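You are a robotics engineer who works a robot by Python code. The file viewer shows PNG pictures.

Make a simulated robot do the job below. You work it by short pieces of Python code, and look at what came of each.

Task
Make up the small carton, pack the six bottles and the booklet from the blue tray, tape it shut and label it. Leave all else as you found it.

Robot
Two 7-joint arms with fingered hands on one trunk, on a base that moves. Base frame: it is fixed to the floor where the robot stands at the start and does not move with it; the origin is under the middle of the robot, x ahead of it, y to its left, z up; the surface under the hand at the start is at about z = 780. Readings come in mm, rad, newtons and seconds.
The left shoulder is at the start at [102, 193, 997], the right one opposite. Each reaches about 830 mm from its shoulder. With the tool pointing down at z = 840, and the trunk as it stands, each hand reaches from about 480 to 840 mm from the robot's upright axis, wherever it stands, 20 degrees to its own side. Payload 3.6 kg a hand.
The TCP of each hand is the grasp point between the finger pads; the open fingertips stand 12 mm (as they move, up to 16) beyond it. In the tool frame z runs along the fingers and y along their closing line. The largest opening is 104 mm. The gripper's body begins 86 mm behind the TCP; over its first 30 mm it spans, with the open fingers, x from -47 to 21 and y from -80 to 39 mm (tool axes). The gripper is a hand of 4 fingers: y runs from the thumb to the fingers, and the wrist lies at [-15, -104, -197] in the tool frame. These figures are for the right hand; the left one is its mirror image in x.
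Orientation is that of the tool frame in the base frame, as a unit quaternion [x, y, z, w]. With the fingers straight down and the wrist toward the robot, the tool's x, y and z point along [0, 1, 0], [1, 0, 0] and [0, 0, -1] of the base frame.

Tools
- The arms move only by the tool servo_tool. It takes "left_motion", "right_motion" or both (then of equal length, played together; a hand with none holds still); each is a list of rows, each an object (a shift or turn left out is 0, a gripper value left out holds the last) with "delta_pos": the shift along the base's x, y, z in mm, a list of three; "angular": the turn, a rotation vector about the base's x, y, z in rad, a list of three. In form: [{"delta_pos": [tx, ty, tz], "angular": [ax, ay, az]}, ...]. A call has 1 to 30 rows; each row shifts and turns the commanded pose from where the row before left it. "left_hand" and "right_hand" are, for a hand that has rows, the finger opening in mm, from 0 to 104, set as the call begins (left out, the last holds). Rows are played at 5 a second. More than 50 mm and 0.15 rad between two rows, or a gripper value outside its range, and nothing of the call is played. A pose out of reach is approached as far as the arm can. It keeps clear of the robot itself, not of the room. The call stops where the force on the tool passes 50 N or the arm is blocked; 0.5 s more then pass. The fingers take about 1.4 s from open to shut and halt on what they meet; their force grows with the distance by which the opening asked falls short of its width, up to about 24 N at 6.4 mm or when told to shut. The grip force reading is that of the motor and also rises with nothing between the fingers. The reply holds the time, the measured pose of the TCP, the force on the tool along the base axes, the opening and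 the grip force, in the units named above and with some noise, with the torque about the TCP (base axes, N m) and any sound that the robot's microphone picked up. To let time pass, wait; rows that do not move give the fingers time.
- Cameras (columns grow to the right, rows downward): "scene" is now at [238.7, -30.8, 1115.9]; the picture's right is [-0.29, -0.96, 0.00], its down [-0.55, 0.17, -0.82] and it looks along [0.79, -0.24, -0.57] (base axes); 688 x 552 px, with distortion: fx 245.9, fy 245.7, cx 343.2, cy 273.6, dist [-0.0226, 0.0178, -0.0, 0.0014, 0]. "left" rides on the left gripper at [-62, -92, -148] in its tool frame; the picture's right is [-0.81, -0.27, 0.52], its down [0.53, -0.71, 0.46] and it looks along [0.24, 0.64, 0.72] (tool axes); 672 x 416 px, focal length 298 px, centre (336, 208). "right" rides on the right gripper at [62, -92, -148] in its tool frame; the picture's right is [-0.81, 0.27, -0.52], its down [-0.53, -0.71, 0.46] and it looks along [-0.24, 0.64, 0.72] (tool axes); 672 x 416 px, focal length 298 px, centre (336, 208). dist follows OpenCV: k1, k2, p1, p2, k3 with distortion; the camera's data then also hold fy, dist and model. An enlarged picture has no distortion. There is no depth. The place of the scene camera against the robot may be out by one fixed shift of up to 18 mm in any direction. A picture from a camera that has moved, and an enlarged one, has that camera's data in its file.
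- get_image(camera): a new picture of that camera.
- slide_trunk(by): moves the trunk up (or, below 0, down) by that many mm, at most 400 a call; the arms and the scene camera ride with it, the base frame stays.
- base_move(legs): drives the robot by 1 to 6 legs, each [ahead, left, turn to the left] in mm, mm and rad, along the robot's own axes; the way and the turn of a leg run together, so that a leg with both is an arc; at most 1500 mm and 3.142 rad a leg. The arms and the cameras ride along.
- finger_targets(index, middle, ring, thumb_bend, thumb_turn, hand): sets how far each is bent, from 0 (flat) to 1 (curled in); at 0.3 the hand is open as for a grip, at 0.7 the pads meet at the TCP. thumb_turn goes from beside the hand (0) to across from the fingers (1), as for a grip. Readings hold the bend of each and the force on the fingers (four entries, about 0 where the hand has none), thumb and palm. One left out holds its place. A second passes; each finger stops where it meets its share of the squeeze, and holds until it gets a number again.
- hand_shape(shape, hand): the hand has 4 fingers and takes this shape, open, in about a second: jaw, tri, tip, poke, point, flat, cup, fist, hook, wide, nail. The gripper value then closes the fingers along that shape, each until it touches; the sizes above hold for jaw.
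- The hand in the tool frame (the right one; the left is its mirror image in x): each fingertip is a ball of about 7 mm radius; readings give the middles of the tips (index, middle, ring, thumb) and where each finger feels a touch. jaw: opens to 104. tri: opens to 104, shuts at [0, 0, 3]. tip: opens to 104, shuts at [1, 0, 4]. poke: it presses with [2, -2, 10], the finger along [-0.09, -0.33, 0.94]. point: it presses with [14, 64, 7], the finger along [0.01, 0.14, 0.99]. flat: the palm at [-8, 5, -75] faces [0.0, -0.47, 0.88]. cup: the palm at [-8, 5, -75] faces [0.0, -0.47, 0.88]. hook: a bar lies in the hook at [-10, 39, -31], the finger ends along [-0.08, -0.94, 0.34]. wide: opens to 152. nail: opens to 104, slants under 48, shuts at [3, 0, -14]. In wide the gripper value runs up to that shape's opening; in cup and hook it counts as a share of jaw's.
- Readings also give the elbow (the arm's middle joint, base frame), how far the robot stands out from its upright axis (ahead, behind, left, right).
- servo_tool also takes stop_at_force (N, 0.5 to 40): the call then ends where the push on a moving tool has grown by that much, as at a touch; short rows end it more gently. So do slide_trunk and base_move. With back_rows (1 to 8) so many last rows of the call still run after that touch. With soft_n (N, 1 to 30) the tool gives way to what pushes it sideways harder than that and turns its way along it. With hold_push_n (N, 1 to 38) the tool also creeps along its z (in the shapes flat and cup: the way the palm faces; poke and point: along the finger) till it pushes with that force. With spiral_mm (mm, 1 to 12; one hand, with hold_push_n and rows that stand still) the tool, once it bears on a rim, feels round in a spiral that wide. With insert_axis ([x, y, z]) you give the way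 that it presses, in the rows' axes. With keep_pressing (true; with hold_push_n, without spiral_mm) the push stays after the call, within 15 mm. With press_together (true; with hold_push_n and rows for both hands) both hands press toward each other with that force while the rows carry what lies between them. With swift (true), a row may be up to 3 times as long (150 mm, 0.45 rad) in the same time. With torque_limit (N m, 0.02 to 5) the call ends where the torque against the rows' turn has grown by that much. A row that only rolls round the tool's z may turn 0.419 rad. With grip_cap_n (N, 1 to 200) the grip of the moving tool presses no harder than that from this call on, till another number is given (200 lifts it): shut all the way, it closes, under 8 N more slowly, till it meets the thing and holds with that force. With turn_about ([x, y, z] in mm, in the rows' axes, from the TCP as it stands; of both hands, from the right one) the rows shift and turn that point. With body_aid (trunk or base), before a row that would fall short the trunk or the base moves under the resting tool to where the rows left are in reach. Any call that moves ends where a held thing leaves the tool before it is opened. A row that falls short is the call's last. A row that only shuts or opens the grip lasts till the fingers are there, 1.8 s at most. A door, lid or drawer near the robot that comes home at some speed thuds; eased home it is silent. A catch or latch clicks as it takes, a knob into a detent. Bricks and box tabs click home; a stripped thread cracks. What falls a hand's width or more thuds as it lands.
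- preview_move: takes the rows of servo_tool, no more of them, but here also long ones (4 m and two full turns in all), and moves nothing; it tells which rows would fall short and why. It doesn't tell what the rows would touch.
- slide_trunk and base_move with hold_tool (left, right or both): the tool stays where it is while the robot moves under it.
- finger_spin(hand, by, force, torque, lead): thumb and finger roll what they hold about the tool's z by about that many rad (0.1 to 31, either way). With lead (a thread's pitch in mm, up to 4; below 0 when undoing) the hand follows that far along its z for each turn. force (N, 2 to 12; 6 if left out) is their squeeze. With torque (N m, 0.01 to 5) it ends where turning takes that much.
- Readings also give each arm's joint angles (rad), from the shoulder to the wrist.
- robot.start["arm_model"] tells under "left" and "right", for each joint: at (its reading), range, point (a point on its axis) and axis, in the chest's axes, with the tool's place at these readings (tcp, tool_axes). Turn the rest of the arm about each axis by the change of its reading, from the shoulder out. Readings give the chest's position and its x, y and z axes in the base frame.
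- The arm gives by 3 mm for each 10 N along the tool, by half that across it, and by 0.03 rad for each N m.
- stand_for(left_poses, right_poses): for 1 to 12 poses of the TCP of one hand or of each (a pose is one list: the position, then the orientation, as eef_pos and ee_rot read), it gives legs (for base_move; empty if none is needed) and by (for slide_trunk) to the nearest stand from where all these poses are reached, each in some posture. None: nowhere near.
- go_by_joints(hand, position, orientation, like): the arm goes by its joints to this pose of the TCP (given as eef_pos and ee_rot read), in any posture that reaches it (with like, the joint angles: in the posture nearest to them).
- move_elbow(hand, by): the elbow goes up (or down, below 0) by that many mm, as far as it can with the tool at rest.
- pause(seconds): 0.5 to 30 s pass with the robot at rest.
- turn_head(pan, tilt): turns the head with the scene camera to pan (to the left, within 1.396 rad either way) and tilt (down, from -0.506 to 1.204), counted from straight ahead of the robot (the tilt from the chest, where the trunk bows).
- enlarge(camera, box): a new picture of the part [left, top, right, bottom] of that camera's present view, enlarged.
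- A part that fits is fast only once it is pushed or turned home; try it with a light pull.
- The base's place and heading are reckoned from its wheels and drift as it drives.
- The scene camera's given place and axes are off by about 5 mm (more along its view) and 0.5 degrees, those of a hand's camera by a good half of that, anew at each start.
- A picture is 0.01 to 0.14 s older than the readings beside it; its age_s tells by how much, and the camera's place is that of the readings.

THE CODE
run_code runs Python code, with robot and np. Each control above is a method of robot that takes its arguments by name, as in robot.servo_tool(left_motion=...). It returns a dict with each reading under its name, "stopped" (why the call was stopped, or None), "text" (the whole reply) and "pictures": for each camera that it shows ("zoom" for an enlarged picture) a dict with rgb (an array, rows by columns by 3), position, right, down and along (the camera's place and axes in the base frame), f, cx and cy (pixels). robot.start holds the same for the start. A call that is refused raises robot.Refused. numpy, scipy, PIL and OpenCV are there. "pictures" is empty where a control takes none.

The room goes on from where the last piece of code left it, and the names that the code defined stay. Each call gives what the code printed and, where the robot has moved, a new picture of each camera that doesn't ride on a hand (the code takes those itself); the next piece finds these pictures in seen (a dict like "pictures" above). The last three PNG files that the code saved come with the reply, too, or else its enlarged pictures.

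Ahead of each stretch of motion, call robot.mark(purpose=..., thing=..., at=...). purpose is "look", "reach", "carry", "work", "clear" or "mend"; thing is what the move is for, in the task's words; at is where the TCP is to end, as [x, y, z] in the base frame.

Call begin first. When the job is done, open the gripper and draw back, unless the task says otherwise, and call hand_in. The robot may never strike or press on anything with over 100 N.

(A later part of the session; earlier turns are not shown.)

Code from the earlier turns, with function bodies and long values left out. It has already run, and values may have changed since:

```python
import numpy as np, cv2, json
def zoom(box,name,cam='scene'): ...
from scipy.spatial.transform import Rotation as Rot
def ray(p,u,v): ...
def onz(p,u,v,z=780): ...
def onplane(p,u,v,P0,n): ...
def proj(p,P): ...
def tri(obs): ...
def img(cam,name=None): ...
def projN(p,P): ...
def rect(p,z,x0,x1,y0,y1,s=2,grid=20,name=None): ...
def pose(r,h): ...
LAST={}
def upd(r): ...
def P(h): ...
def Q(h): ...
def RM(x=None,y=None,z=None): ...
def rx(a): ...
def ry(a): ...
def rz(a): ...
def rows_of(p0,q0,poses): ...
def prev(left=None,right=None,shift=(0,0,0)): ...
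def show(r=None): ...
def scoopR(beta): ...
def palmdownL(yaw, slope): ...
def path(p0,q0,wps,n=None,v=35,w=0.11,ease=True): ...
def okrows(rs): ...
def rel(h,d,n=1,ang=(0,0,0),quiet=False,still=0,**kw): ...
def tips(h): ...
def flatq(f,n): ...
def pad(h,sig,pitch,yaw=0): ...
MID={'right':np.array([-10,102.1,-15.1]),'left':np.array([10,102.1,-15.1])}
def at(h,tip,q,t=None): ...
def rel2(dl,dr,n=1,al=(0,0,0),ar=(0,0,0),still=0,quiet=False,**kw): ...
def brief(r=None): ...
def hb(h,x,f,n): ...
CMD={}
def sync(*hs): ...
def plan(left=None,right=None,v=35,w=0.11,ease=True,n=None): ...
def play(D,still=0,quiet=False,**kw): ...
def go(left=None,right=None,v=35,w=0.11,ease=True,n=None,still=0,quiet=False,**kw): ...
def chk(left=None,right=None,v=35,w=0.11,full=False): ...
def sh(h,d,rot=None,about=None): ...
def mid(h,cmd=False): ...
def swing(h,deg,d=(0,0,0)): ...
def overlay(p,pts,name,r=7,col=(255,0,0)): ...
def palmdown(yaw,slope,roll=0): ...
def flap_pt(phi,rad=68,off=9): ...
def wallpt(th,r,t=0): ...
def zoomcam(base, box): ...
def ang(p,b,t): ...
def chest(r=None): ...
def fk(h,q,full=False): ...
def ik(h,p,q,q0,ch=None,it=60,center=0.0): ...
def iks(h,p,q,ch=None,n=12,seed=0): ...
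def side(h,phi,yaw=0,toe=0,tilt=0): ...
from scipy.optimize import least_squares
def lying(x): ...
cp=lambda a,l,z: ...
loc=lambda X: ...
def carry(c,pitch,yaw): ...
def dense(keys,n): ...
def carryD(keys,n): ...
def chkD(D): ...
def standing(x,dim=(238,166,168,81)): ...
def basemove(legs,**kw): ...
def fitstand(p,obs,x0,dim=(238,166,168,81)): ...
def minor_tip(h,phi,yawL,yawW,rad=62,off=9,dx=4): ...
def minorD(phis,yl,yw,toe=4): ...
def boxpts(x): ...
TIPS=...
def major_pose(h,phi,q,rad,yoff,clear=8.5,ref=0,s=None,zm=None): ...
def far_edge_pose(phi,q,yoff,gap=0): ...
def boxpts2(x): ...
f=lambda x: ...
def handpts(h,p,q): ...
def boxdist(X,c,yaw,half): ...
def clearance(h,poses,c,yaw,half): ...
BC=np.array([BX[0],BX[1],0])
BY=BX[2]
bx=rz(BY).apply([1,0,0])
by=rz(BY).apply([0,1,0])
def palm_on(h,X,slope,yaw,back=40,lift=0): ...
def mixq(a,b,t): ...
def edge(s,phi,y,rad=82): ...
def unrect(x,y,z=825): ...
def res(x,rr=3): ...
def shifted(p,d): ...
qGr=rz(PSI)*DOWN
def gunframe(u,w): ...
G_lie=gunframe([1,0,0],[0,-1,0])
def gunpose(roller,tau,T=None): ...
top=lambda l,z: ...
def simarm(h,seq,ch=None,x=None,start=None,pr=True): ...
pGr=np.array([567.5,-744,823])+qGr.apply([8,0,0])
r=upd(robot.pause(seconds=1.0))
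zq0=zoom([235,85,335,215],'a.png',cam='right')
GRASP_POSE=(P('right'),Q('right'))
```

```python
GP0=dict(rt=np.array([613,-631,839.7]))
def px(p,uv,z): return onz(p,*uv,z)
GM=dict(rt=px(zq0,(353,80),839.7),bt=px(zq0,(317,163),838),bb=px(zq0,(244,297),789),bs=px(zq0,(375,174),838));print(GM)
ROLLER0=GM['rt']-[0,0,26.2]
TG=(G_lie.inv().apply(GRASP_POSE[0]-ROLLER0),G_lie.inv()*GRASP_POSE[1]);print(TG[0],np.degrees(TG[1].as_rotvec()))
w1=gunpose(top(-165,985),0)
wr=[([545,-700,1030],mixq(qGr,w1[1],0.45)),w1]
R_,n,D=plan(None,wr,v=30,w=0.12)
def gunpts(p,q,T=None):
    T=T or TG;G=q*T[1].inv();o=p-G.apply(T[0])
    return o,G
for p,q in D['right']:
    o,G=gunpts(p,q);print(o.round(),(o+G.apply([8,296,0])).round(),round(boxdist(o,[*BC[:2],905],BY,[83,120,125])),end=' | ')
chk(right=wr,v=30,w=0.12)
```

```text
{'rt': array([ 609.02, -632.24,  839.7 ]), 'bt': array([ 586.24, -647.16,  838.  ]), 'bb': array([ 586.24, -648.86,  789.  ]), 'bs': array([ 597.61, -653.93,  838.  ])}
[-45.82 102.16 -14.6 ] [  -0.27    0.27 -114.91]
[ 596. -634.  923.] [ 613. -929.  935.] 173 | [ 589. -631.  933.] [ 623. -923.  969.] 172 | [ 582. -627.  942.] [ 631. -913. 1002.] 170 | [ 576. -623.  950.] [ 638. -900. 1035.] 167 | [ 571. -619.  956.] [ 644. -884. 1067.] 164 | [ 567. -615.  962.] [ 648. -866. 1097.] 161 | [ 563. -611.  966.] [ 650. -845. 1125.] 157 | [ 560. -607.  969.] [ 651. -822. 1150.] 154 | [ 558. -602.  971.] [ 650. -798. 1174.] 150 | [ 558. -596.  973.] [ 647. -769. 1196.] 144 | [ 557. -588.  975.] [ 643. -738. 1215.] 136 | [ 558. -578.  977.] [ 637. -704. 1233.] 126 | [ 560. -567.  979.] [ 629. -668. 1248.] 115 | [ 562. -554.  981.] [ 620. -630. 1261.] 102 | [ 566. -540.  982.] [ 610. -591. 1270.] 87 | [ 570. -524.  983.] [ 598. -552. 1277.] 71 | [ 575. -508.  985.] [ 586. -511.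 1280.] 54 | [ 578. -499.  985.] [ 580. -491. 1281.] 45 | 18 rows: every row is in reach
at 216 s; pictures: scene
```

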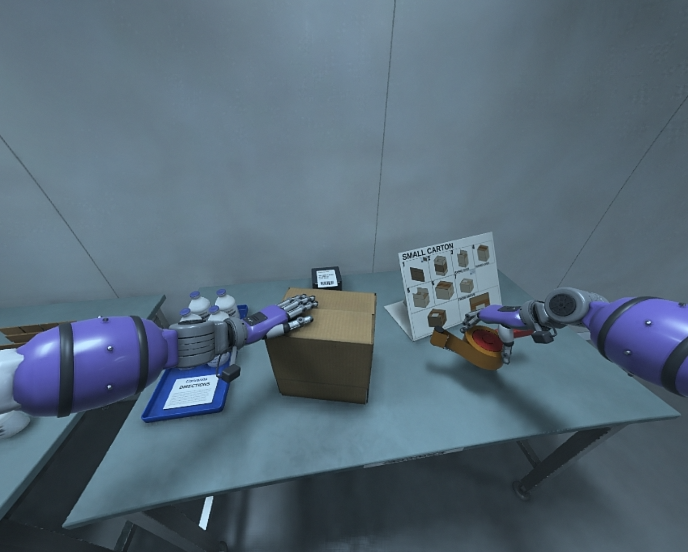

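```python
robot.mark(purpose='carry',thing='tape gun',at=list(w1[0]))
go(right=wr,v=30,w=0.12,still=3);print(LAST['right_wrist_torque'],LAST['right_joint angles'],CMD['right'][0]-P('right'))
zq2=zoom([235,85,335,215],'a.png',cam='right')
Rc=img('right','c.png')
zs=zoom([260,200,480,420],'b.png')
```

```text
t 220.4 None
left [585.7, -249.4, 971.7] F [1.3, -1.2, 6.9] ff [2.5, 1.7, 2.4, 0.1, 0.2, 0.0] bend [0.0, 0.0, 0.0, 0.7, 0.0]
   tips [[629.8, -311.9, 1036.3], [654.7, -303.7, 1035.4], [663.7, -281.1, 1034.0], [579.5, -297.3, 1040.9]]
right [554.3, -539.1, 1088.1] F [0.5, 0.0, -4.4] ff [14.8, 8.5, 3.4, 0.1, 23.6, 0.0] bend [0.31, 0.32, 0.34, 0.38, 0.97]
   tips [[568.1, -492.6, 1058.3], [569.5, -485.3, 1073.9], [567.5, -479.3, 1090.2], [545.0, -592.0, 1111.6]]
[-0.03, 0.11, -0.03] [0.775, 1.206, -1.11, 2.187, -0.284, -0.543, -0.443] [-0.03 -1.86 -0.94]
at 220 s; pictures: scene, a.png, c.png, b.png
```

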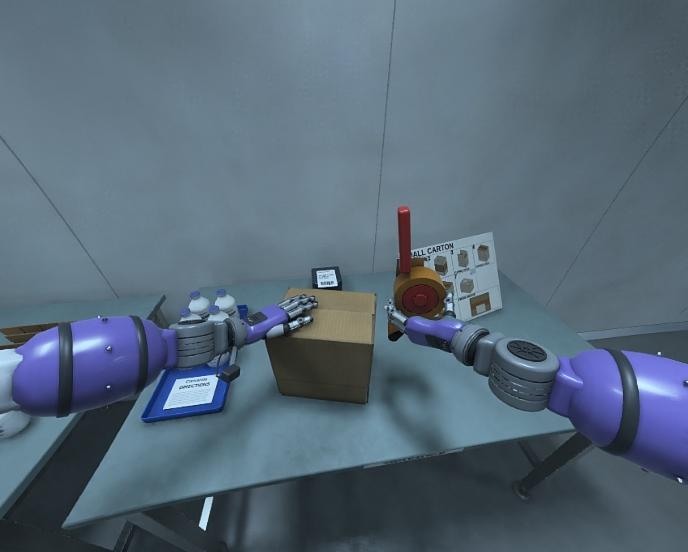

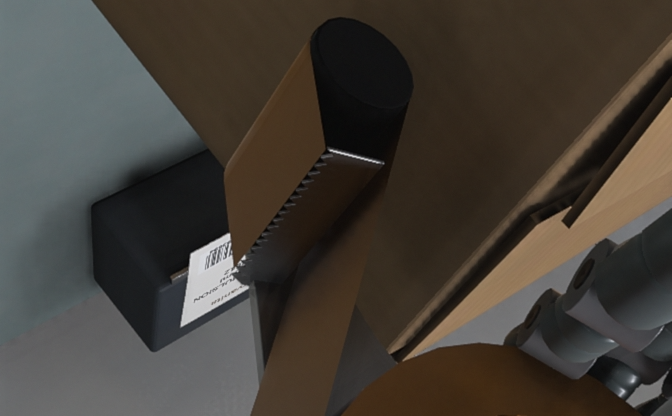

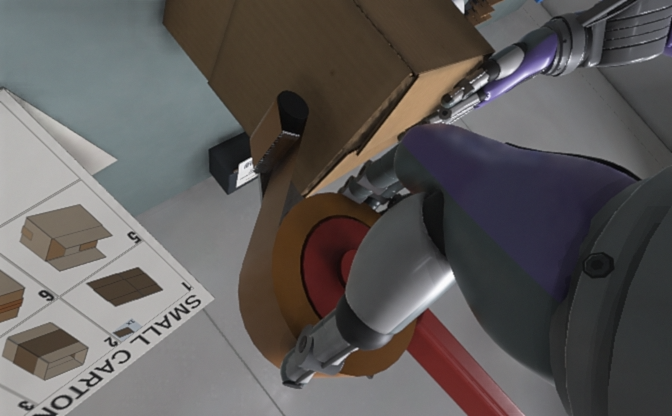

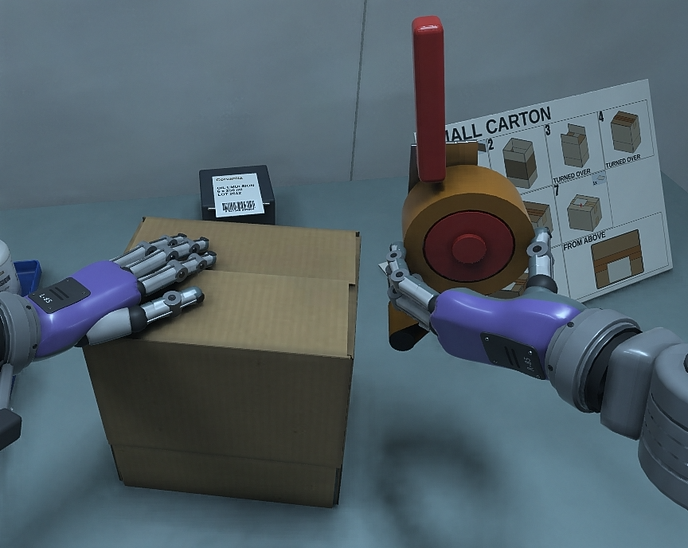

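```python
GM['hub']=np.array([563.5,-745,845.]);GM['hend']=np.array([618,-929,812.]);GM['roll']=np.array([563.5,-745,838.])
GL={k:G_lie.inv().apply(v-ROLLER0) for k,v in GM.items()};print({k:v.round(1).tolist() for k,v in GL.items()})
def fitgun(obs,T0,wts=None):
    p,q=P('right'),Q('right');o0,G0_=gunpts(p,q,T0)
    def f(x):
        G=Rot.from_rotvec(x[3:])*G0_;o=o0+x[:3];out=[]
        for pic,k,uv,wt in obs:
            X=o+G.apply(GL[k]);d=(X-pic['position'])@pic['along'];out+=list(wt*(proj(pic,X)-uv)*d/pic['f'])
        return np.r_[out,x[:3]*0.02,x[3:]*1.0]
    s=least_squares(f,np.zeros(6));x=s.x;G=Rot.from_rotvec(x[3:])*G0_;o=o0+x[:3]
    print('shift',x[:3],'rot',np.degrees(x[3:]),'res',s.fun[:-6].round(1))
    return (G.inv().apply(p-o),G.inv()*q)
obs=[(zq2,'rt',(362,62),1),(zq2,'bt',(328,149),1),(zq2,'bs',(384,162),1),(zq2,'bb',(233,273),1),(zs,'hub',(469,248),0.3),(zs,'rt',(404,338),0.3),(zs,'hend',(428,22),0.3)]
TG1=fitgun(obs,TG)
o,G=gunpts(P('right'),Q('right'),TG1);print(o,G.as_matrix().round(3))
Rz=zoom([290,50,430,210],'a.png',cam='right')
```

```text
{'rt': [0.0, 0.0, -26.2], 'bt': [-22.8, 14.9, -24.5], 'bb': [-22.8, 16.6, 24.5], 'bs': [-11.4, 21.7, -24.5], 'hub': [-45.5, 112.8, -31.5], 'hend': [9.0, 296.8, 1.5], 'roll': [-45.5, 112.8, -24.5]}
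shift [-4.87 -2.11 -2.43] rot [ 0.22  6.32 -2.1 ] res [ 0.3  0.4 -0.1  0.1 -0.2  0.4 -0.1 -0.2  0.2  1.1 -0.7  1.6 -0.3 -0.2]
[ 573.39 -498.63  983.88] [[ 0.24  0.11  0.96]
 [ 0.97 -0.01 -0.24]
 [-0.01  0.99 -0.11]]
at 220 s; pictures: a.png
```

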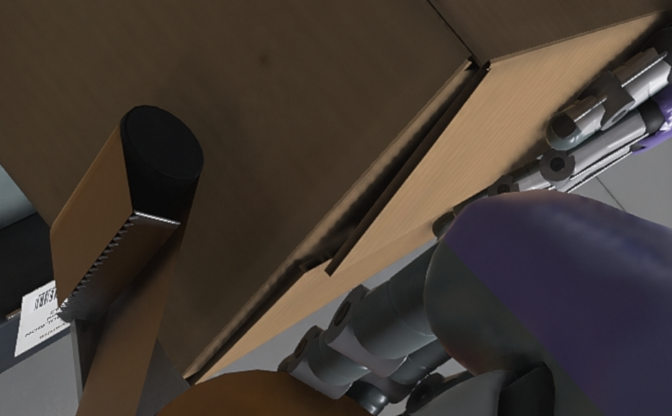

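```python
A1=tri([(Rz,487,66),(zs,353,357)]);A2=tri([(Rz,190,381),(zs,360,231)]);A3=tri([(Rz,329,275),(zs,349,285)]);A4=tri([(Rz,300,262),(zs,356,286)])
bl=lambda X:np.array([(X-BC)@bx,(X-BC)@by,X[2]])
for A in (A1,A2,A3,A4): print(A,bl(A[0]))
print('scene only',[bl(onz(zs,*uv,1030)) for uv in((353,357),(360,231),(349,285),(144,217),(84,339),(216,270))])
print('hand only',[bl(onz(Rz,*uv,1030)) for uv in((487,66),(190,381))])
print('left hand',[bl(t).round() for t in tips('left')],'roller',bl(o))
```

```text
(array([ 502.2 , -432.85, 1027.87]), [1.4, 1.4]) [ -88.02 -115.91 1027.87]
(array([ 663.26, -471.82, 1028.25]), [3.9, 3.9]) [  77.62 -120.51 1028.25]
(array([ 582.74, -445.58, 1034.52]), [0.4, 0.4]) [  -6.59 -111.6  1034.52]
(array([ 585.  , -452.28, 1027.14]), [2.2, 2.2]) [  -2.99 -117.69 1027.14]
scene only [array([ -88.05, -116.01, 1030.  ]), array([  80.97, -122.42, 1030.  ]), array([  -2.34, -111.7 , 1030.  ]), array([  80.16,  113.23, 1030.  ]), array([ -93.4,  115.1, 1030. ]), array([   4.72,   18.39, 1030.  ])]
hand only [array([ -94.04, -129.77, 1030.  ]), array([  51.93, -138.8 , 1030.  ])]
left hand [array([  12.,   29., 1036.]), array([  34.,   42., 1035.]), array([  38.,   66., 1034.]), array([ -41.,   33., 1041.])] roller [  -4.7  -165.44  983.88]
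at 220 s; pictures: none, as the robot has not moved
```

```python
BC=BC-4.5*bx;ZT=1028.5
TGc=TG1
def gp(l,z,tau,dx=0): return gunpose(top(l,z)+dx*bx,tau,TGc)
def gstate():
    o,G=gunpts(P('right'),Q('right'),TGc);w=G.apply([0,1,0]);F=np.array(LAST['right_contact_force']);Fl=np.array(LAST['left_contact_force'])
    print('roller',bl(o).round(1),'tau',round(np.degrees(np.arctan2(w@by,w[2])),1),'lean',round(np.degrees(np.arcsin(w@bx)),1),'Fgun(box)',np.array([F@bx,F@by,F[2]+4.1]).round(1),'T',LAST['right_wrist_torque'],'Fleft',np.array([Fl@bx,Fl@by,Fl[2]]).round(1),'ffR',LAST['right_finger forces'])
robot.mark(purpose='work',thing='tape on the bottom seam',at=list(gp(-128,970,-10)[0]))
go(right=[gp(-142,970,-10)],left=[sh('left',[0,0,-8])],v=10,w=0.06,still=2,quiet=True);gstate();print(tips('left'))
go(right=[gp(-126,970,-10)],v=4,still=3,quiet=True);gstate()
zq=zoom([215,45,395,215],'a.png',cam='right');zs=zoom([300,260,440,420],'b.png')
```

```text
roller [  -1.3 -140.4  972. ] tau -10.1 lean -0.0 Fgun(box) [0.2 1.2 0.7] T [-0.03, 0.1, -0.04] Fleft [ 0.3 -0.6 14.2] ffR [14.7, 7.9, 3.6, 0.1, 23.9, 0.0]
[[ 629.05 -311.01 1034.53]
 [ 653.89 -304.98 1032.85]
 [ 664.34 -281.41 1033.27]
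 [ 577.9  -299.05 1038.42]]
  >> heard: rip
roller [  -0.1 -130.4  971.4] tau -9.4 lean -0.2 Fgun(box) [-0.1 -6.4  0.4] T [-0.52, 0.17, -0.23] Fleft [-0.1 -0.4 13.1] ffR [10.1, 7.7, 2.8, 0.1, 23.7, 0.1]
at 225 s; pictures: scene, a.png, b.png
```

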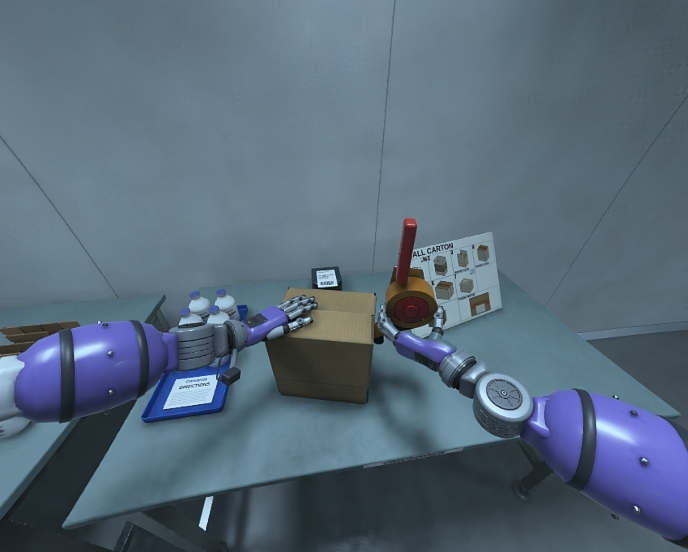

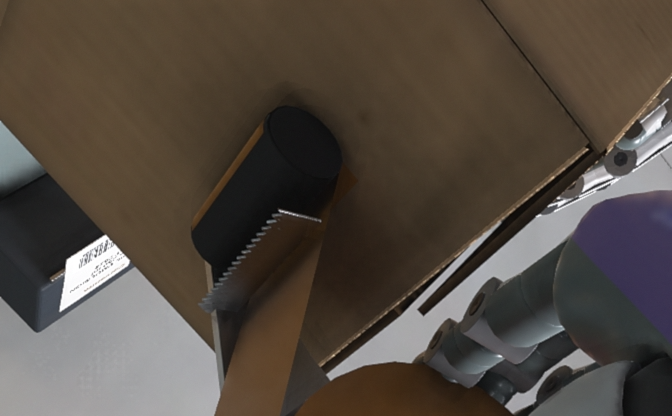

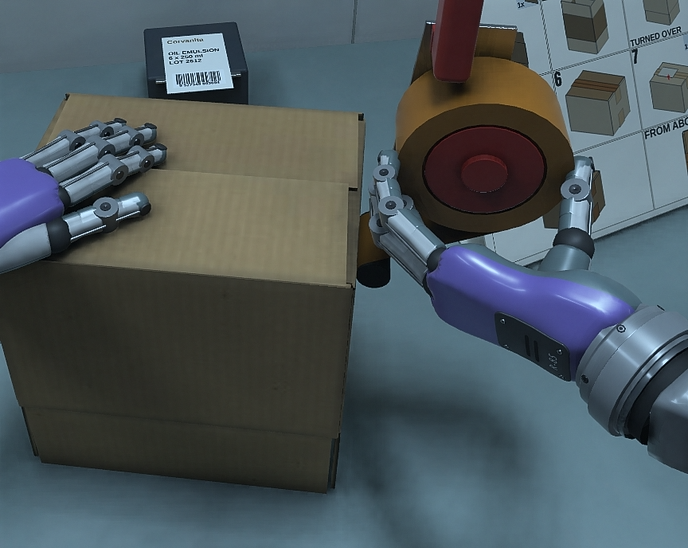

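```python
import inspect
print(BC,BY,bx,by)
print(CMD)
gstate()
p=img('scene','s.png'); pr=img('right','r.png'); pl=img('left','l.png')
```

```text
[ 608.02 -336.86    0.  ] -12.010199464630166 [ 0.98 -0.21  0.  ] [0.21 0.98 0.  ]
{'left': (array([ 582.82, -251.14,  959.48]), Rotation.from_matrix(array([[ 0.73,  0.63,  0.26],
                            [ 0.68, -0.65, -0.33],
                            [-0.04,  0.42, -0.91]]))), 'right': (array([ 549.44, -516.92, 1062.68]), Rotation.from_matrix(array([[ 0.06,  0.21,  0.98],
                            [-0.26,  0.95, -0.18],
                            [-0.96, -0.24,  0.11]])))}
roller [  -0.1 -130.4  971.4] tau -9.4 lean -0.2 Fgun(box) [-0.1 -6.4  0.4] T [-0.52, 0.17, -0.23] Fleft [-0.1 -0.4 13.1] ffR [10.1, 7.7, 2.8, 0.1, 23.7, 0.1]
at 225 s; pictures: s.png, r.png, l.png
```

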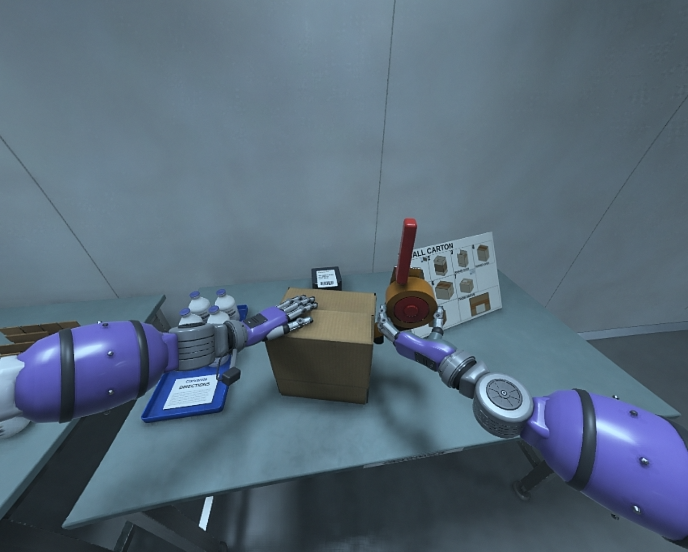

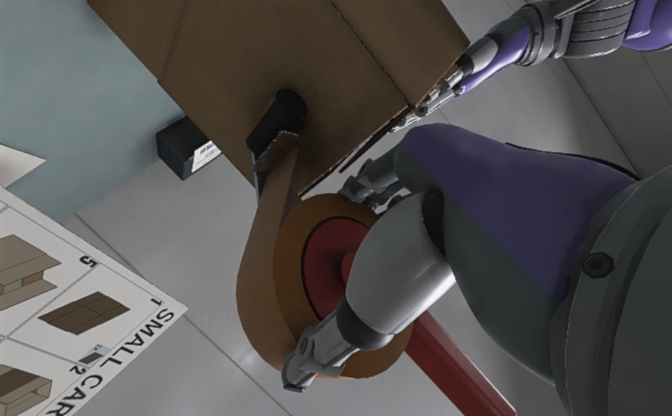

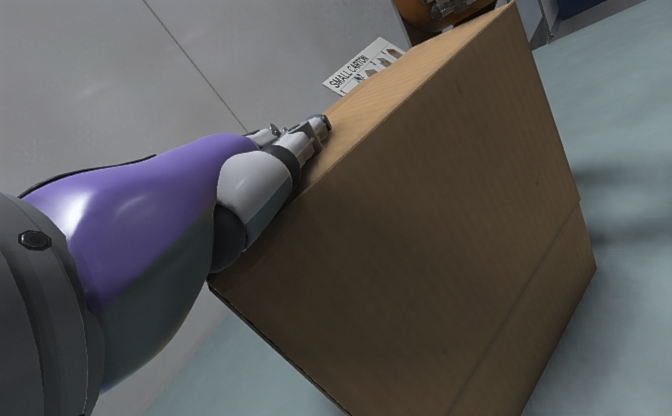

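```python
z=zoom([410,225,510,330],'z1.png','scene'); z2=zoom([215,45,395,215],'z2.png','right')
print(MID,TIPS)
```

```text
{'right': array([-11. , 106.3, -19. ]), 'left': array([ 11. , 106. , -18.8])} {'right': array([[ 12. ,  96.6, -24.3],
       [-11. , 106.3, -19. ],
       [-33.3,  97.5, -24.1]]), 'left': array([[-12.4,  95.8, -24.2],
       [ 11. , 106. , -18.8],
       [ 33.3,  95.9, -23.4]])}
at 225 s; pictures: z1.png, z2.png
```

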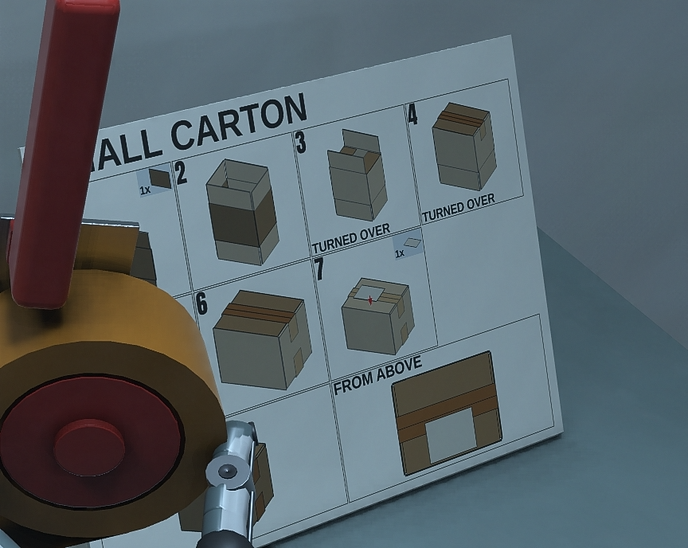

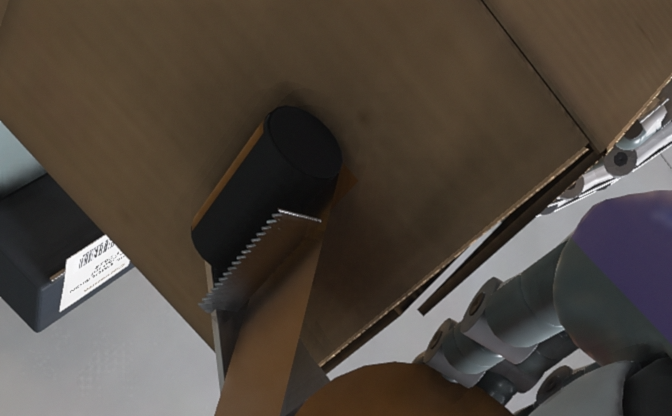

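```python
z=zoom([330,270,430,370],'z1.png','scene'); z2=zoom([280,60,450,210],'z2.png','right')
p=img('scene',None) if False else p
# overlay of the wall's top edge in the right camera
for dx in(-83,-40,0,40,83):
    print(dx,[proj(z2,top(l,1028.5)+dx*bx).round(0) for l in(-118.4,-123.4)])
```

```text
-83 [array([468., 154.]), array([461., 162.])]
-40 [array([337., 254.]), array([329., 263.])]
0 [array([245., 325.]), array([236., 333.])]
40 [array([171., 381.]), array([163., 389.])]
83 [array([108., 429.]), array([100., 437.])]
at 225 s; pictures: z1.png, z2.png
```

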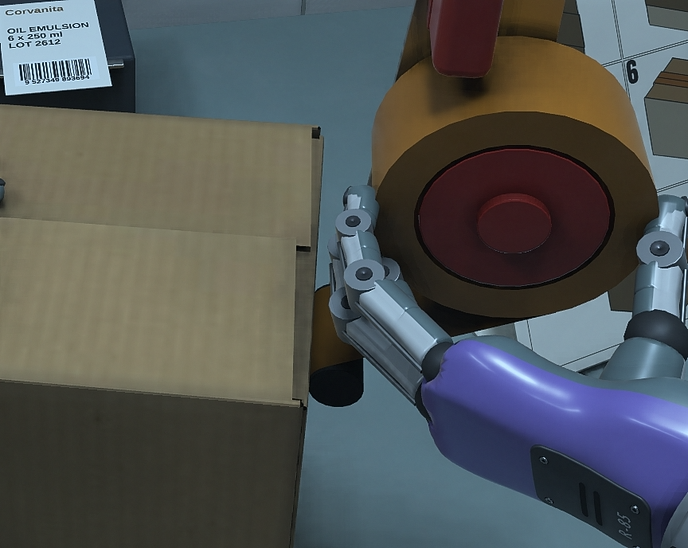

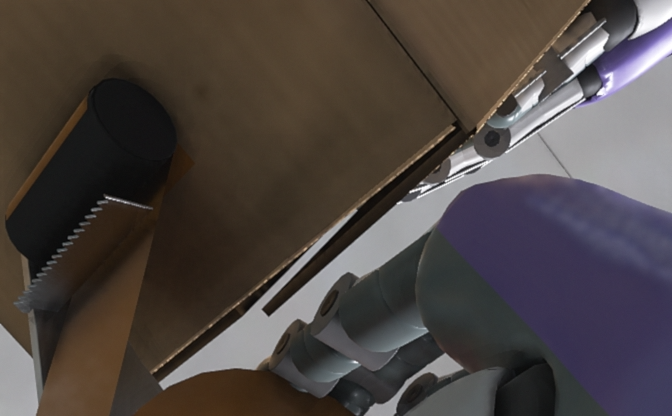

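```python
robot.mark(purpose="work",thing="tape along the bottom seam of the carton",at=[float(a) for a in gp(-127.5,1018,0)[0]])
r=go(right=[gp(-127.5,985,-8),gp(-127.5,1018,0)],v=7,w=0.04,quiet=True)
gstate()
z2=zoom([215,45,395,215],'z2.png','right'); z=zoom([330,270,430,370],'z1.png','scene')
```

```text
>> heard: rip
roller [  -1.2 -127.6 1017.8] tau 0.4 lean 0.2 Fgun(box) [-0.5 -4.1 -0.2] T [-0.44, 0.15, -0.12] Fleft [ 1.6  0.7 13.7] ffR [10.9, 8.6, 4.0, 0.1, 22.3, 0.0]
at 227 s; pictures: scene, z2.png, z1.png
```

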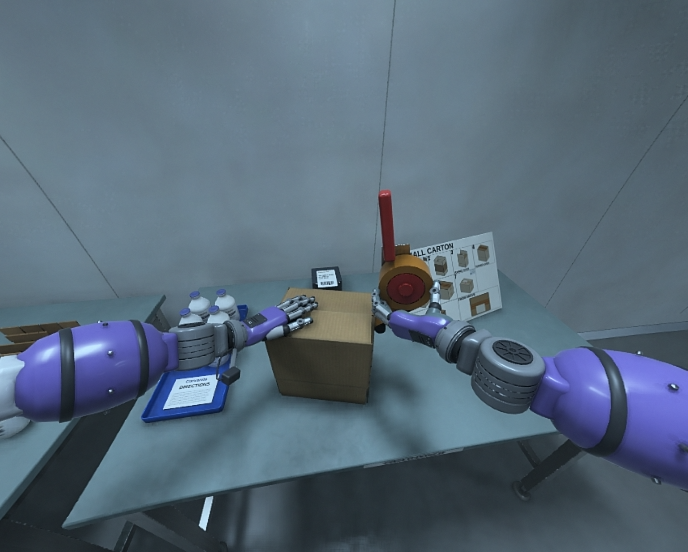

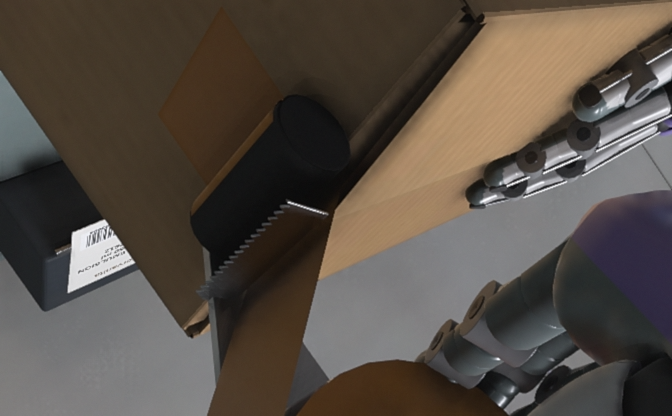

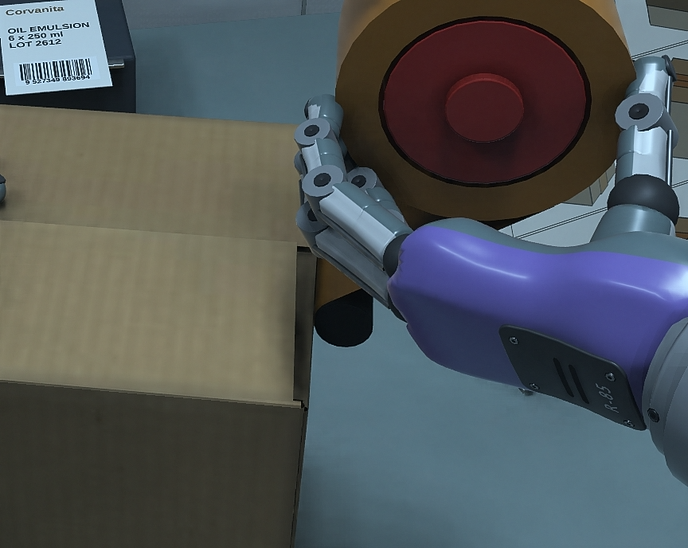

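```python
robot.mark(purpose="work",thing="tape along the bottom seam of the carton",at=[float(a) for a in gp(-60,1038.5,20)[0]])
W=[gp(-126.5,1027,3),gp(-123.5,1034,7),gp(-117,1038,11),gp(-106,1039,15),gp(-85,1038.5,18),gp(-60,1038.5,20)]
chk(right=W,v=8,w=0.05)
r=go(right=W,v=8,w=0.05,quiet=True)
gstate()
z2=zoom([195,15,415,215],'z2.png','right'); z=zoom([300,260,420,370],'z1.png','scene')
```

```text
16 rows: every row is in reach
  >> heard: rip, rip
roller [  -1.5  -58.1 1041.9] tau 19.9 lean -0.2 Fgun(box) [-0.1 -0.   6.2] T [-0.08, 0.02, 0.02] Fleft [ 0.9 -0.  12.7] ffR [10.0, 8.0, 4.0, 0.0, 23.1, 0.0]
at 231 s; pictures: scene, z2.png, z1.png
```

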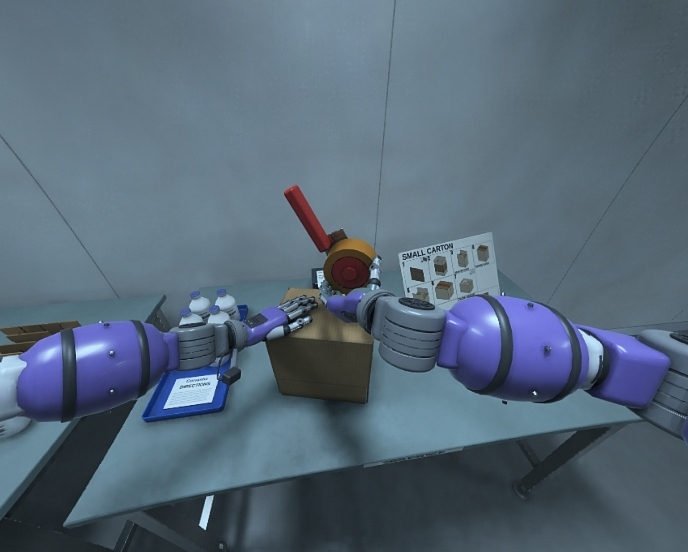

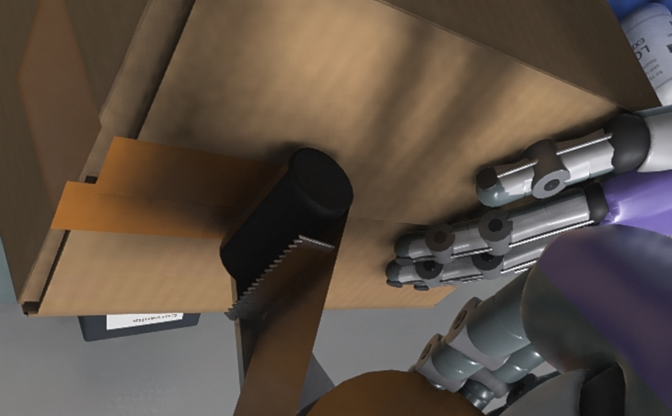

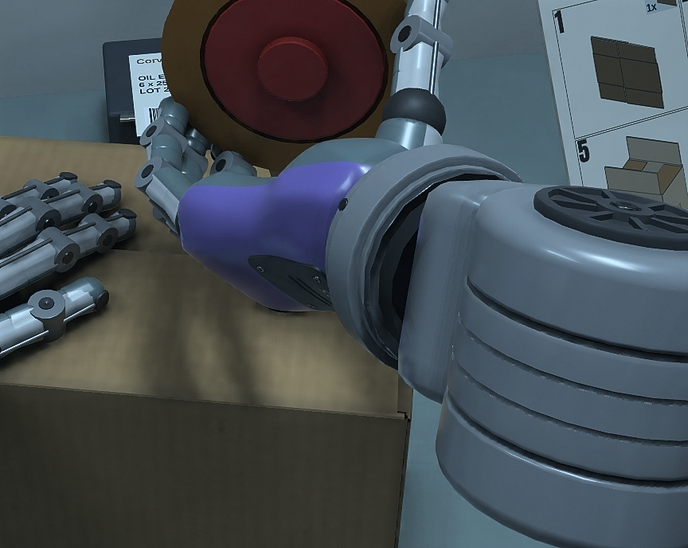

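```python
def ledge(l,slope,yaw,back,lift): return palm_on('left',top(l,1028.5)-83*bx,slope,yaw,back=back,lift=lift)
for l,slope,yaw in[(60,-18,-15),(30,-18,-15),(60,-25,-15),(30,-25,-25),(0,-18,-25)]:
    Lp=ledge(l,slope,yaw,30,0)
    print(l,slope,yaw,Lp[0].round(0),[bl(Lp[0]+Lp[1].apply(t)).round(0) for t in TIPS['left']])
    WR=[gp(0,1039,22),gp(100,1039,38),gp(128,1030,45),gp(129,990,50),gp(129,940,50)]
    chk(left=[ledge(l,slope,yaw,30,15),Lp,Lp,Lp,Lp],right=WR,v=25,w=0.12)
print(LAST['left_touch'], [bl(np.array(t)).round(0) for t in tips('left')])
```

```text
60 -18 -15 [ 506. -250.  955.] [array([ -74.,   33., 1039.]), array([ -58.,   52., 1044.]), array([ -62.,   77., 1042.])]
15 rows: every row is in reach
30 -18 -15 [ 500. -280.  955.] [array([ -74.,    3., 1039.]), array([ -58.,   22., 1044.]), array([ -62.,   47., 1042.])]
15 rows: every row is in reach
60 -25 -15 [ 515. -252.  951.] [array([ -75.,   33., 1040.]), array([ -60.,   52., 1047.]), array([ -64.,   77., 1044.])]
15 rows: every row is in reach
30 -25 -25 [ 512. -272.  952.] [array([ -80.,    1., 1038.]), array([ -61.,   17., 1046.]), array([ -62.,   42., 1045.])]
15 rows: every row is in reach
0 -18 -25 [ 497. -300.  955.] [array([ -79.,  -29., 1037.]), array([ -59.,  -13., 1044.]), array([ -60.,   12., 1043.])]
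15 rows: every row is in reach
[[-10.9, 94.3, -19.2], [10.7, 103.5, -15.0], [32.6, 95.5, -20.4], [-25.1, 3.2, -65.2]] [array([  15.,   30., 1034.]), array([  38.,   43., 1034.]), array([  42.,   66., 1032.]), array([ -35.,   35., 1038.])]
at 231 s; pictures: scene
```

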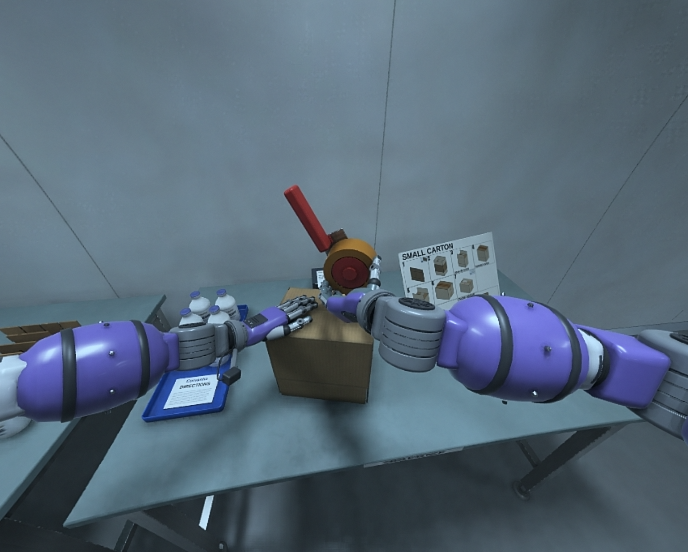

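```python
thumbT=Q('left').inv().apply(np.array(tips('left')[3])-P('left')); print(thumbT)
Lp=ledge(60,-18,-15,35,-5)
L1=(CMD['left'][0]+[0,0,22]-8*bx,CMD['left'][1]); L2=ledge(60,-16,-17,42,14)
R,n,D=plan(left=[L1,L2,Lp],v=22,w=0.1)
for p_,q_ in D['left']:
    print([bl(p_+q_.apply(t)).round(0) for t in list(TIPS['left'])+[thumbT,[8,5,-75]]])
```

```text
[-36.6  57.  -47.2]
[array([  12.,   27., 1035.]), array([  34.,   39., 1034.]), array([  38.,   64., 1033.]), array([ -39.,   33., 1041.]), array([ -62.,  103., 1042.])]
[array([   2.,   27., 1046.]), array([  25.,   40., 1045.]), array([  28.,   65., 1044.]), array([ -48.,   32., 1050.]), array([ -73.,  102., 1051.])]
[array([ -14.,   28., 1050.]), array([   8.,   42., 1050.]), array([  10.,   67., 1049.]), array([ -65.,   29., 1050.]), array([ -94.,   97., 1048.])]
[array([ -33.,   27., 1052.]), array([ -12.,   43., 1054.]), array([ -12.,   68., 1053.]), array([ -84.,   25., 1049.]), array([-117.,   91., 1045.])]
[array([ -51.,   26., 1054.]), array([ -32.,   44., 1057.]), array([ -33.,   69., 1056.]), array([-102.,   21., 1048.]), array([-138.,   85., 1040.])]
[array([ -64.,   27., 1055.]), array([ -46.,   46., 1059.]), array([ -49.,   70., 1058.]), array([-114.,   19., 1045.]), array([-154.,   80., 1034.])]
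[array([ -68.,   30., 1048.]), array([ -51.,   49., 1053.]), array([ -55.,   74., 1051.]), array([-116.,   19., 1035.]), array([-159.,   78., 1022.])]
[array([ -68.,   31., 1035.]), array([ -51.,   51., 1041.]), array([ -56.,   75., 1039.]), array([-116.,   20., 1022.]), array([-159.,   78., 1008.])]
at 231 s; pictures: none, as the robot has not moved
```

```python
robot.mark(purpose="work",thing="tape along the bottom seam of the carton",at=[float(a) for a in gp(-2,1038.5,22)[0]])
r=go(right=[gp(-2,1038.5,22)],v=12,w=0.05,quiet=True); gstate()
robot.mark(purpose="reach",thing="carton, to hold it by its near edge clear of the tape",at=[float(a) for a in Lp[0]])
r=go(left=[L1,L2,Lp],v=20,w=0.09,still=1,quiet=True); gstate()
print(LAST['left_touch'],LAST['left_finger forces'])
z2=zoom([195,15,445,225],'z2.png','right')
```

```text
>> heard: rip
roller [  -1.7   -0.9 1041. ] tau 21.7 lean -0.2 Fgun(box) [ 0.5 -1.5  6.4] T [-0.07, 0.01, -0.04] Fleft [ 2.5 -0.4 12.5] ffR [10.1, 7.7, 3.1, 0.1, 21.7, 0.0]
roller [  -0.8    1.9 1041.1] tau 21.5 lean -0.1 Fgun(box) [-0.7 -0.6  5.6] T [-0.03, 0.01, -0.02] Fleft [-0.8 -0.3  0.9] ffR [11.2, 7.9, 3.7, 0.0, 22.6, 0.1]
[[-12.2, 93.9, -19.6], [10.9, 103.7, -14.9], [33.4, 95.9, -20.1], [-25.4, 2.1, -65.2]] [0.0, 0.0, 0.1, 0.0, 0.0, 0.1]
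at 235 s; pictures: scene, z2.png
```

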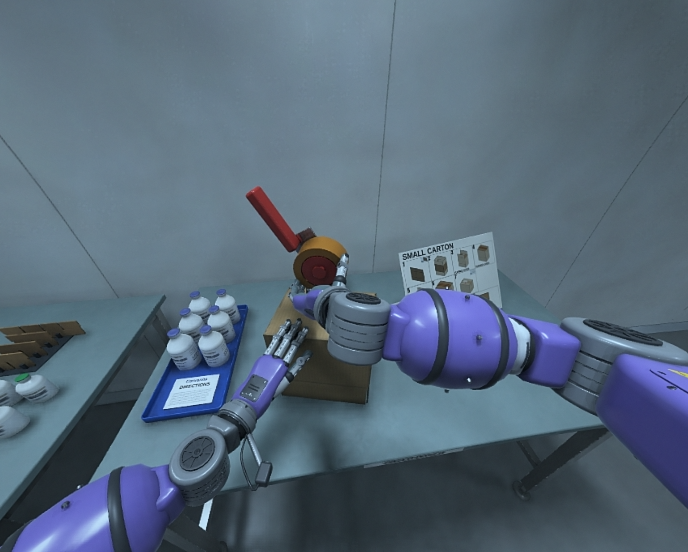

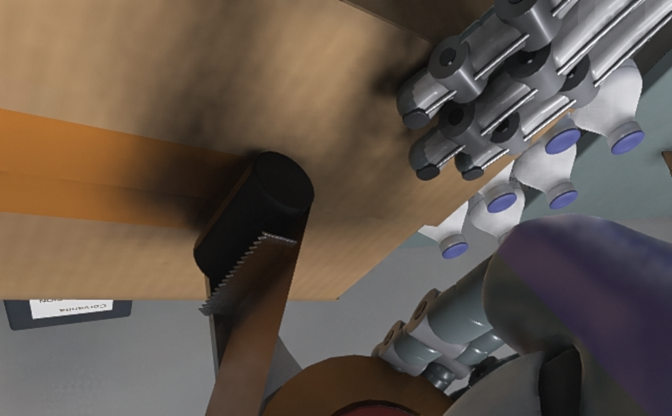

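```python
robot.mark(purpose="work",thing="hold the carton down by its near edge",at=[float(a) for a in CMD['left'][0]+[0,0,-10]])
r=go(left=[(CMD['left'][0]+[0,0,-10],CMD['left'][1])],n=3,still=1,quiet=True); gstate()
print(LAST['left_finger forces'],[bl(np.array(t)).round(0) for t in tips('left')],LAST['left_wrist_torque'])
z=zoom([240,270,380,410],'z1.png','scene')
```

```text
roller [  -1.2    1.8 1040.8] tau 21.5 lean -0.1 Fgun(box) [ 0.3 -0.3  6.5] T [-0.02, 0.01, -0.01] Fleft [0.8 1.3 7.6] ffR [10.7, 7.6, 3.7, 0.1, 23.2, 0.0]
[5.0, 0.0, 1.3, 0.0, 0.0, 0.1] [array([ -69.,   32., 1034.]), array([ -52.,   51., 1036.]), array([ -56.,   75., 1037.]), array([-116.,   16., 1015.])] [-0.15, -0.13, 0.0]
at 237 s; pictures: scene, z1.png
```

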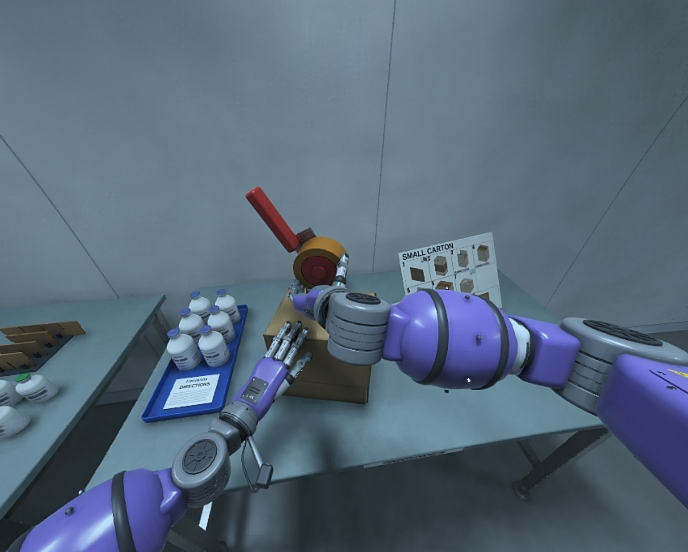

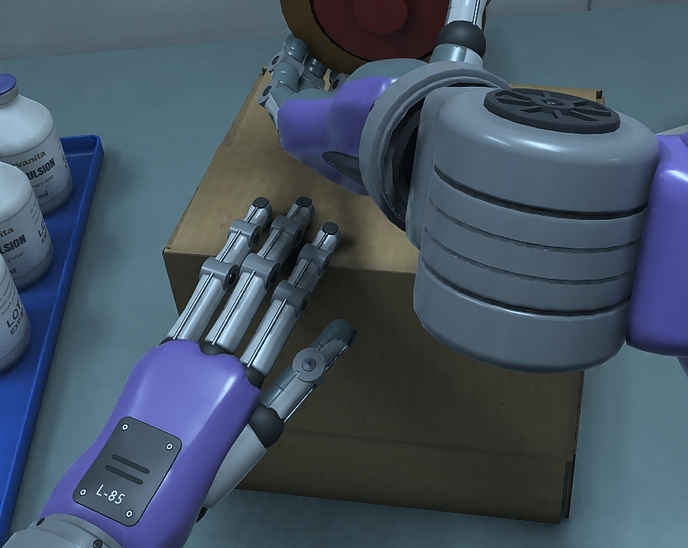

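```python
for u,v,zz in[(164,252,1027),(268,68,1027),(604,92,1027),(566,521,780)]:
    print(bl(onz(z,u,v,zz)).round(1))
z2=zoom([195,15,495,260],'z2.png','right')
def mark_pts(pic,pts,name):
    from PIL import Image,ImageDraw
    im=Image.fromarray(pic['rgb']).copy();d=ImageDraw.Draw(im)
    for X in pts:
        u,v=proj(pic,X);d.ellipse([u-2,v-2,u+2,v+2],outline=(255,0,0))
    im.save(name)
mark_pts(z2,[top(118.4,1028.5)+dx*bx for dx in range(-83,84,20)]+[top(l,1028.5) for l in range(-100,120,20)],'z2.png')
```

```text
[ -82.5  122.  1027. ]
[  87.8  112.1 1027. ]
[  86.3 -123.2 1027. ]
[ -77.7 -115.4  780. ]
at 237 s; pictures: z2.png
```

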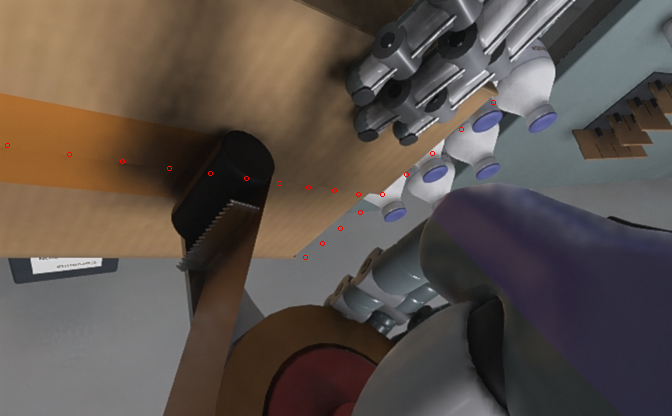

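```python
Lp2=(CMD['left'][0]+[0,0,-5],CMD['left'][1])
for T in(55,60,66):
    WR=[gp(50,1038.5,32),gp(108,1038.5,T-12),gp(120,1037.5,T-9),gp(126.5,1031,T-5),gp(128,1020,T-2),gp(128,990,T),gp(128,940,T)]
    chk(left=[Lp2]*7,right=WR,v=25,w=0.12)
```

```text
13 rows: every row is in reach
13 rows: every row is in reach
14 rows: right hand would fall short: row 12, 13, 14 (row 12: joint 2 at its end (1 is at the shoulder); short by 15.0 mm and 0.0 rad; the last pose is in reach with the trunk moved by -50.0 mm; with body_aid the robot looks for a place from which the rows are in reach)
at 237 s; pictures: scene
```

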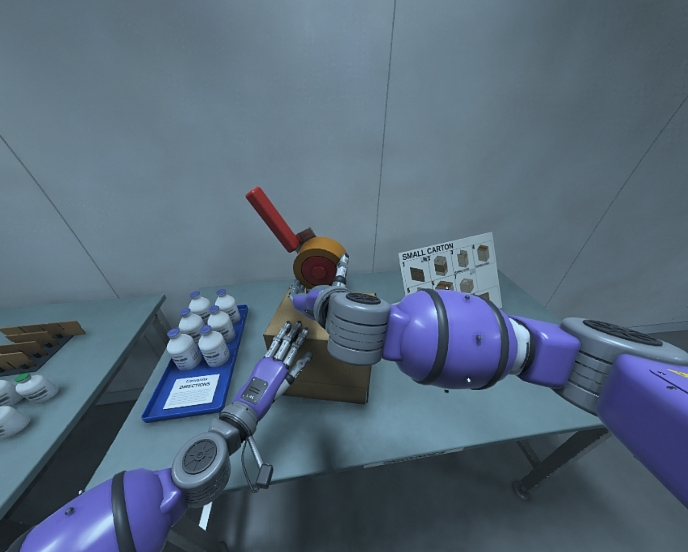

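```python
T=58
WR=[gp(50,1038.5,31),gp(108,1038,45),gp(119,1037,49),gp(125.5,1031,53),gp(127,1022,56),gp(127,1010,57)]
robot.mark(purpose="work",thing="tape along the bottom seam and round the corner",at=[float(a) for a in WR[-1][0]])
R_,n,D=plan(right=WR,v=12,w=0.05)
D['left']=[(CMD['left'][0]+[0,0,-5*min(1,(i+1)/3)],CMD['left'][1]) for i in range(n)]
r=play(D,quiet=True); print(n); gstate()
z2=zoom([175,15,445,225],'z2.png','right')
```

```text
>> heard: rip, rip, rip
20
roller [  -4.1  133.5 1015.1] tau 56.8 lean -0.3 Fgun(box) [-0.5  7.8 10.5] T [-0.07, 0.22, -0.04] Fleft [ 0.2 -0.9 16.5] ffR [8.7, 6.7, 4.8, 0.0, 23.3, 0.0]
at 241 s; pictures: scene, z2.png
```

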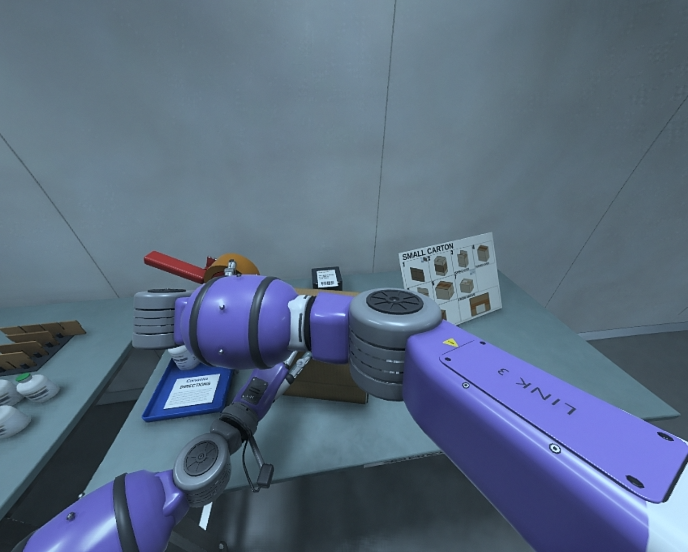

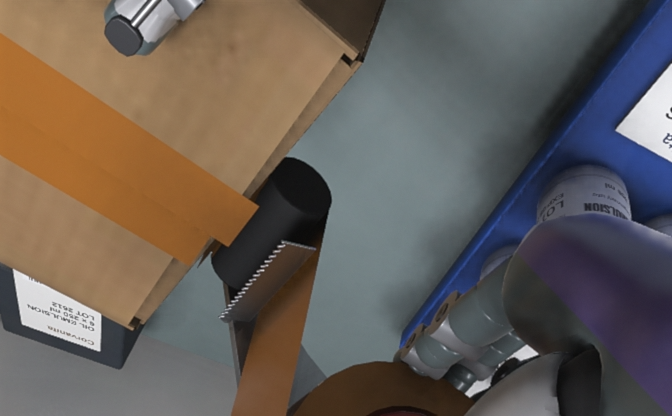

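```python
z3=zoom([215,45,395,215],'z3.png','right')
pr=img('right','r.png'); pl=img('left','l.png')
o,G=gunpts(P('right'),Q('right'),TGc)
print('pred roller ends',proj(z3,o-27*bx).round(0),proj(z3,o+27*bx).round(0))
for u,v,zz in[(357,62,1026),(137,328,1026),(257,206,1029),(227,245,1029),(218,238,1028.5),(192,268,1028.5)]:
    print(bl(onz(z2,u,v,zz)).round(1))
print(LAST['right_elbow'] if 'right_elbow' in LAST else [k for k in LAST if 'elbow' in k])
print(CMD['right'][0]-P('right'),(CMD['right'][1]*Q('right').inv()).as_rotvec())
```

```text
pred roller ends [308. 150.] [225. 250.]
[ -82.3  122.5 1026. ]
[  85.1  115.9 1026. ]
[ -21.7  124.4 1029. ]
[   2.5  124.4 1029. ]
[   2.4  120.5 1028.5]
[  24.7  119.4 1028.5]
[346.4, -404.2, 1228.7]
[ 3.04 -6.88 -5.33] [-0.   -0.   -0.01]
at 241 s; pictures: z3.png, r.png, l.png
```

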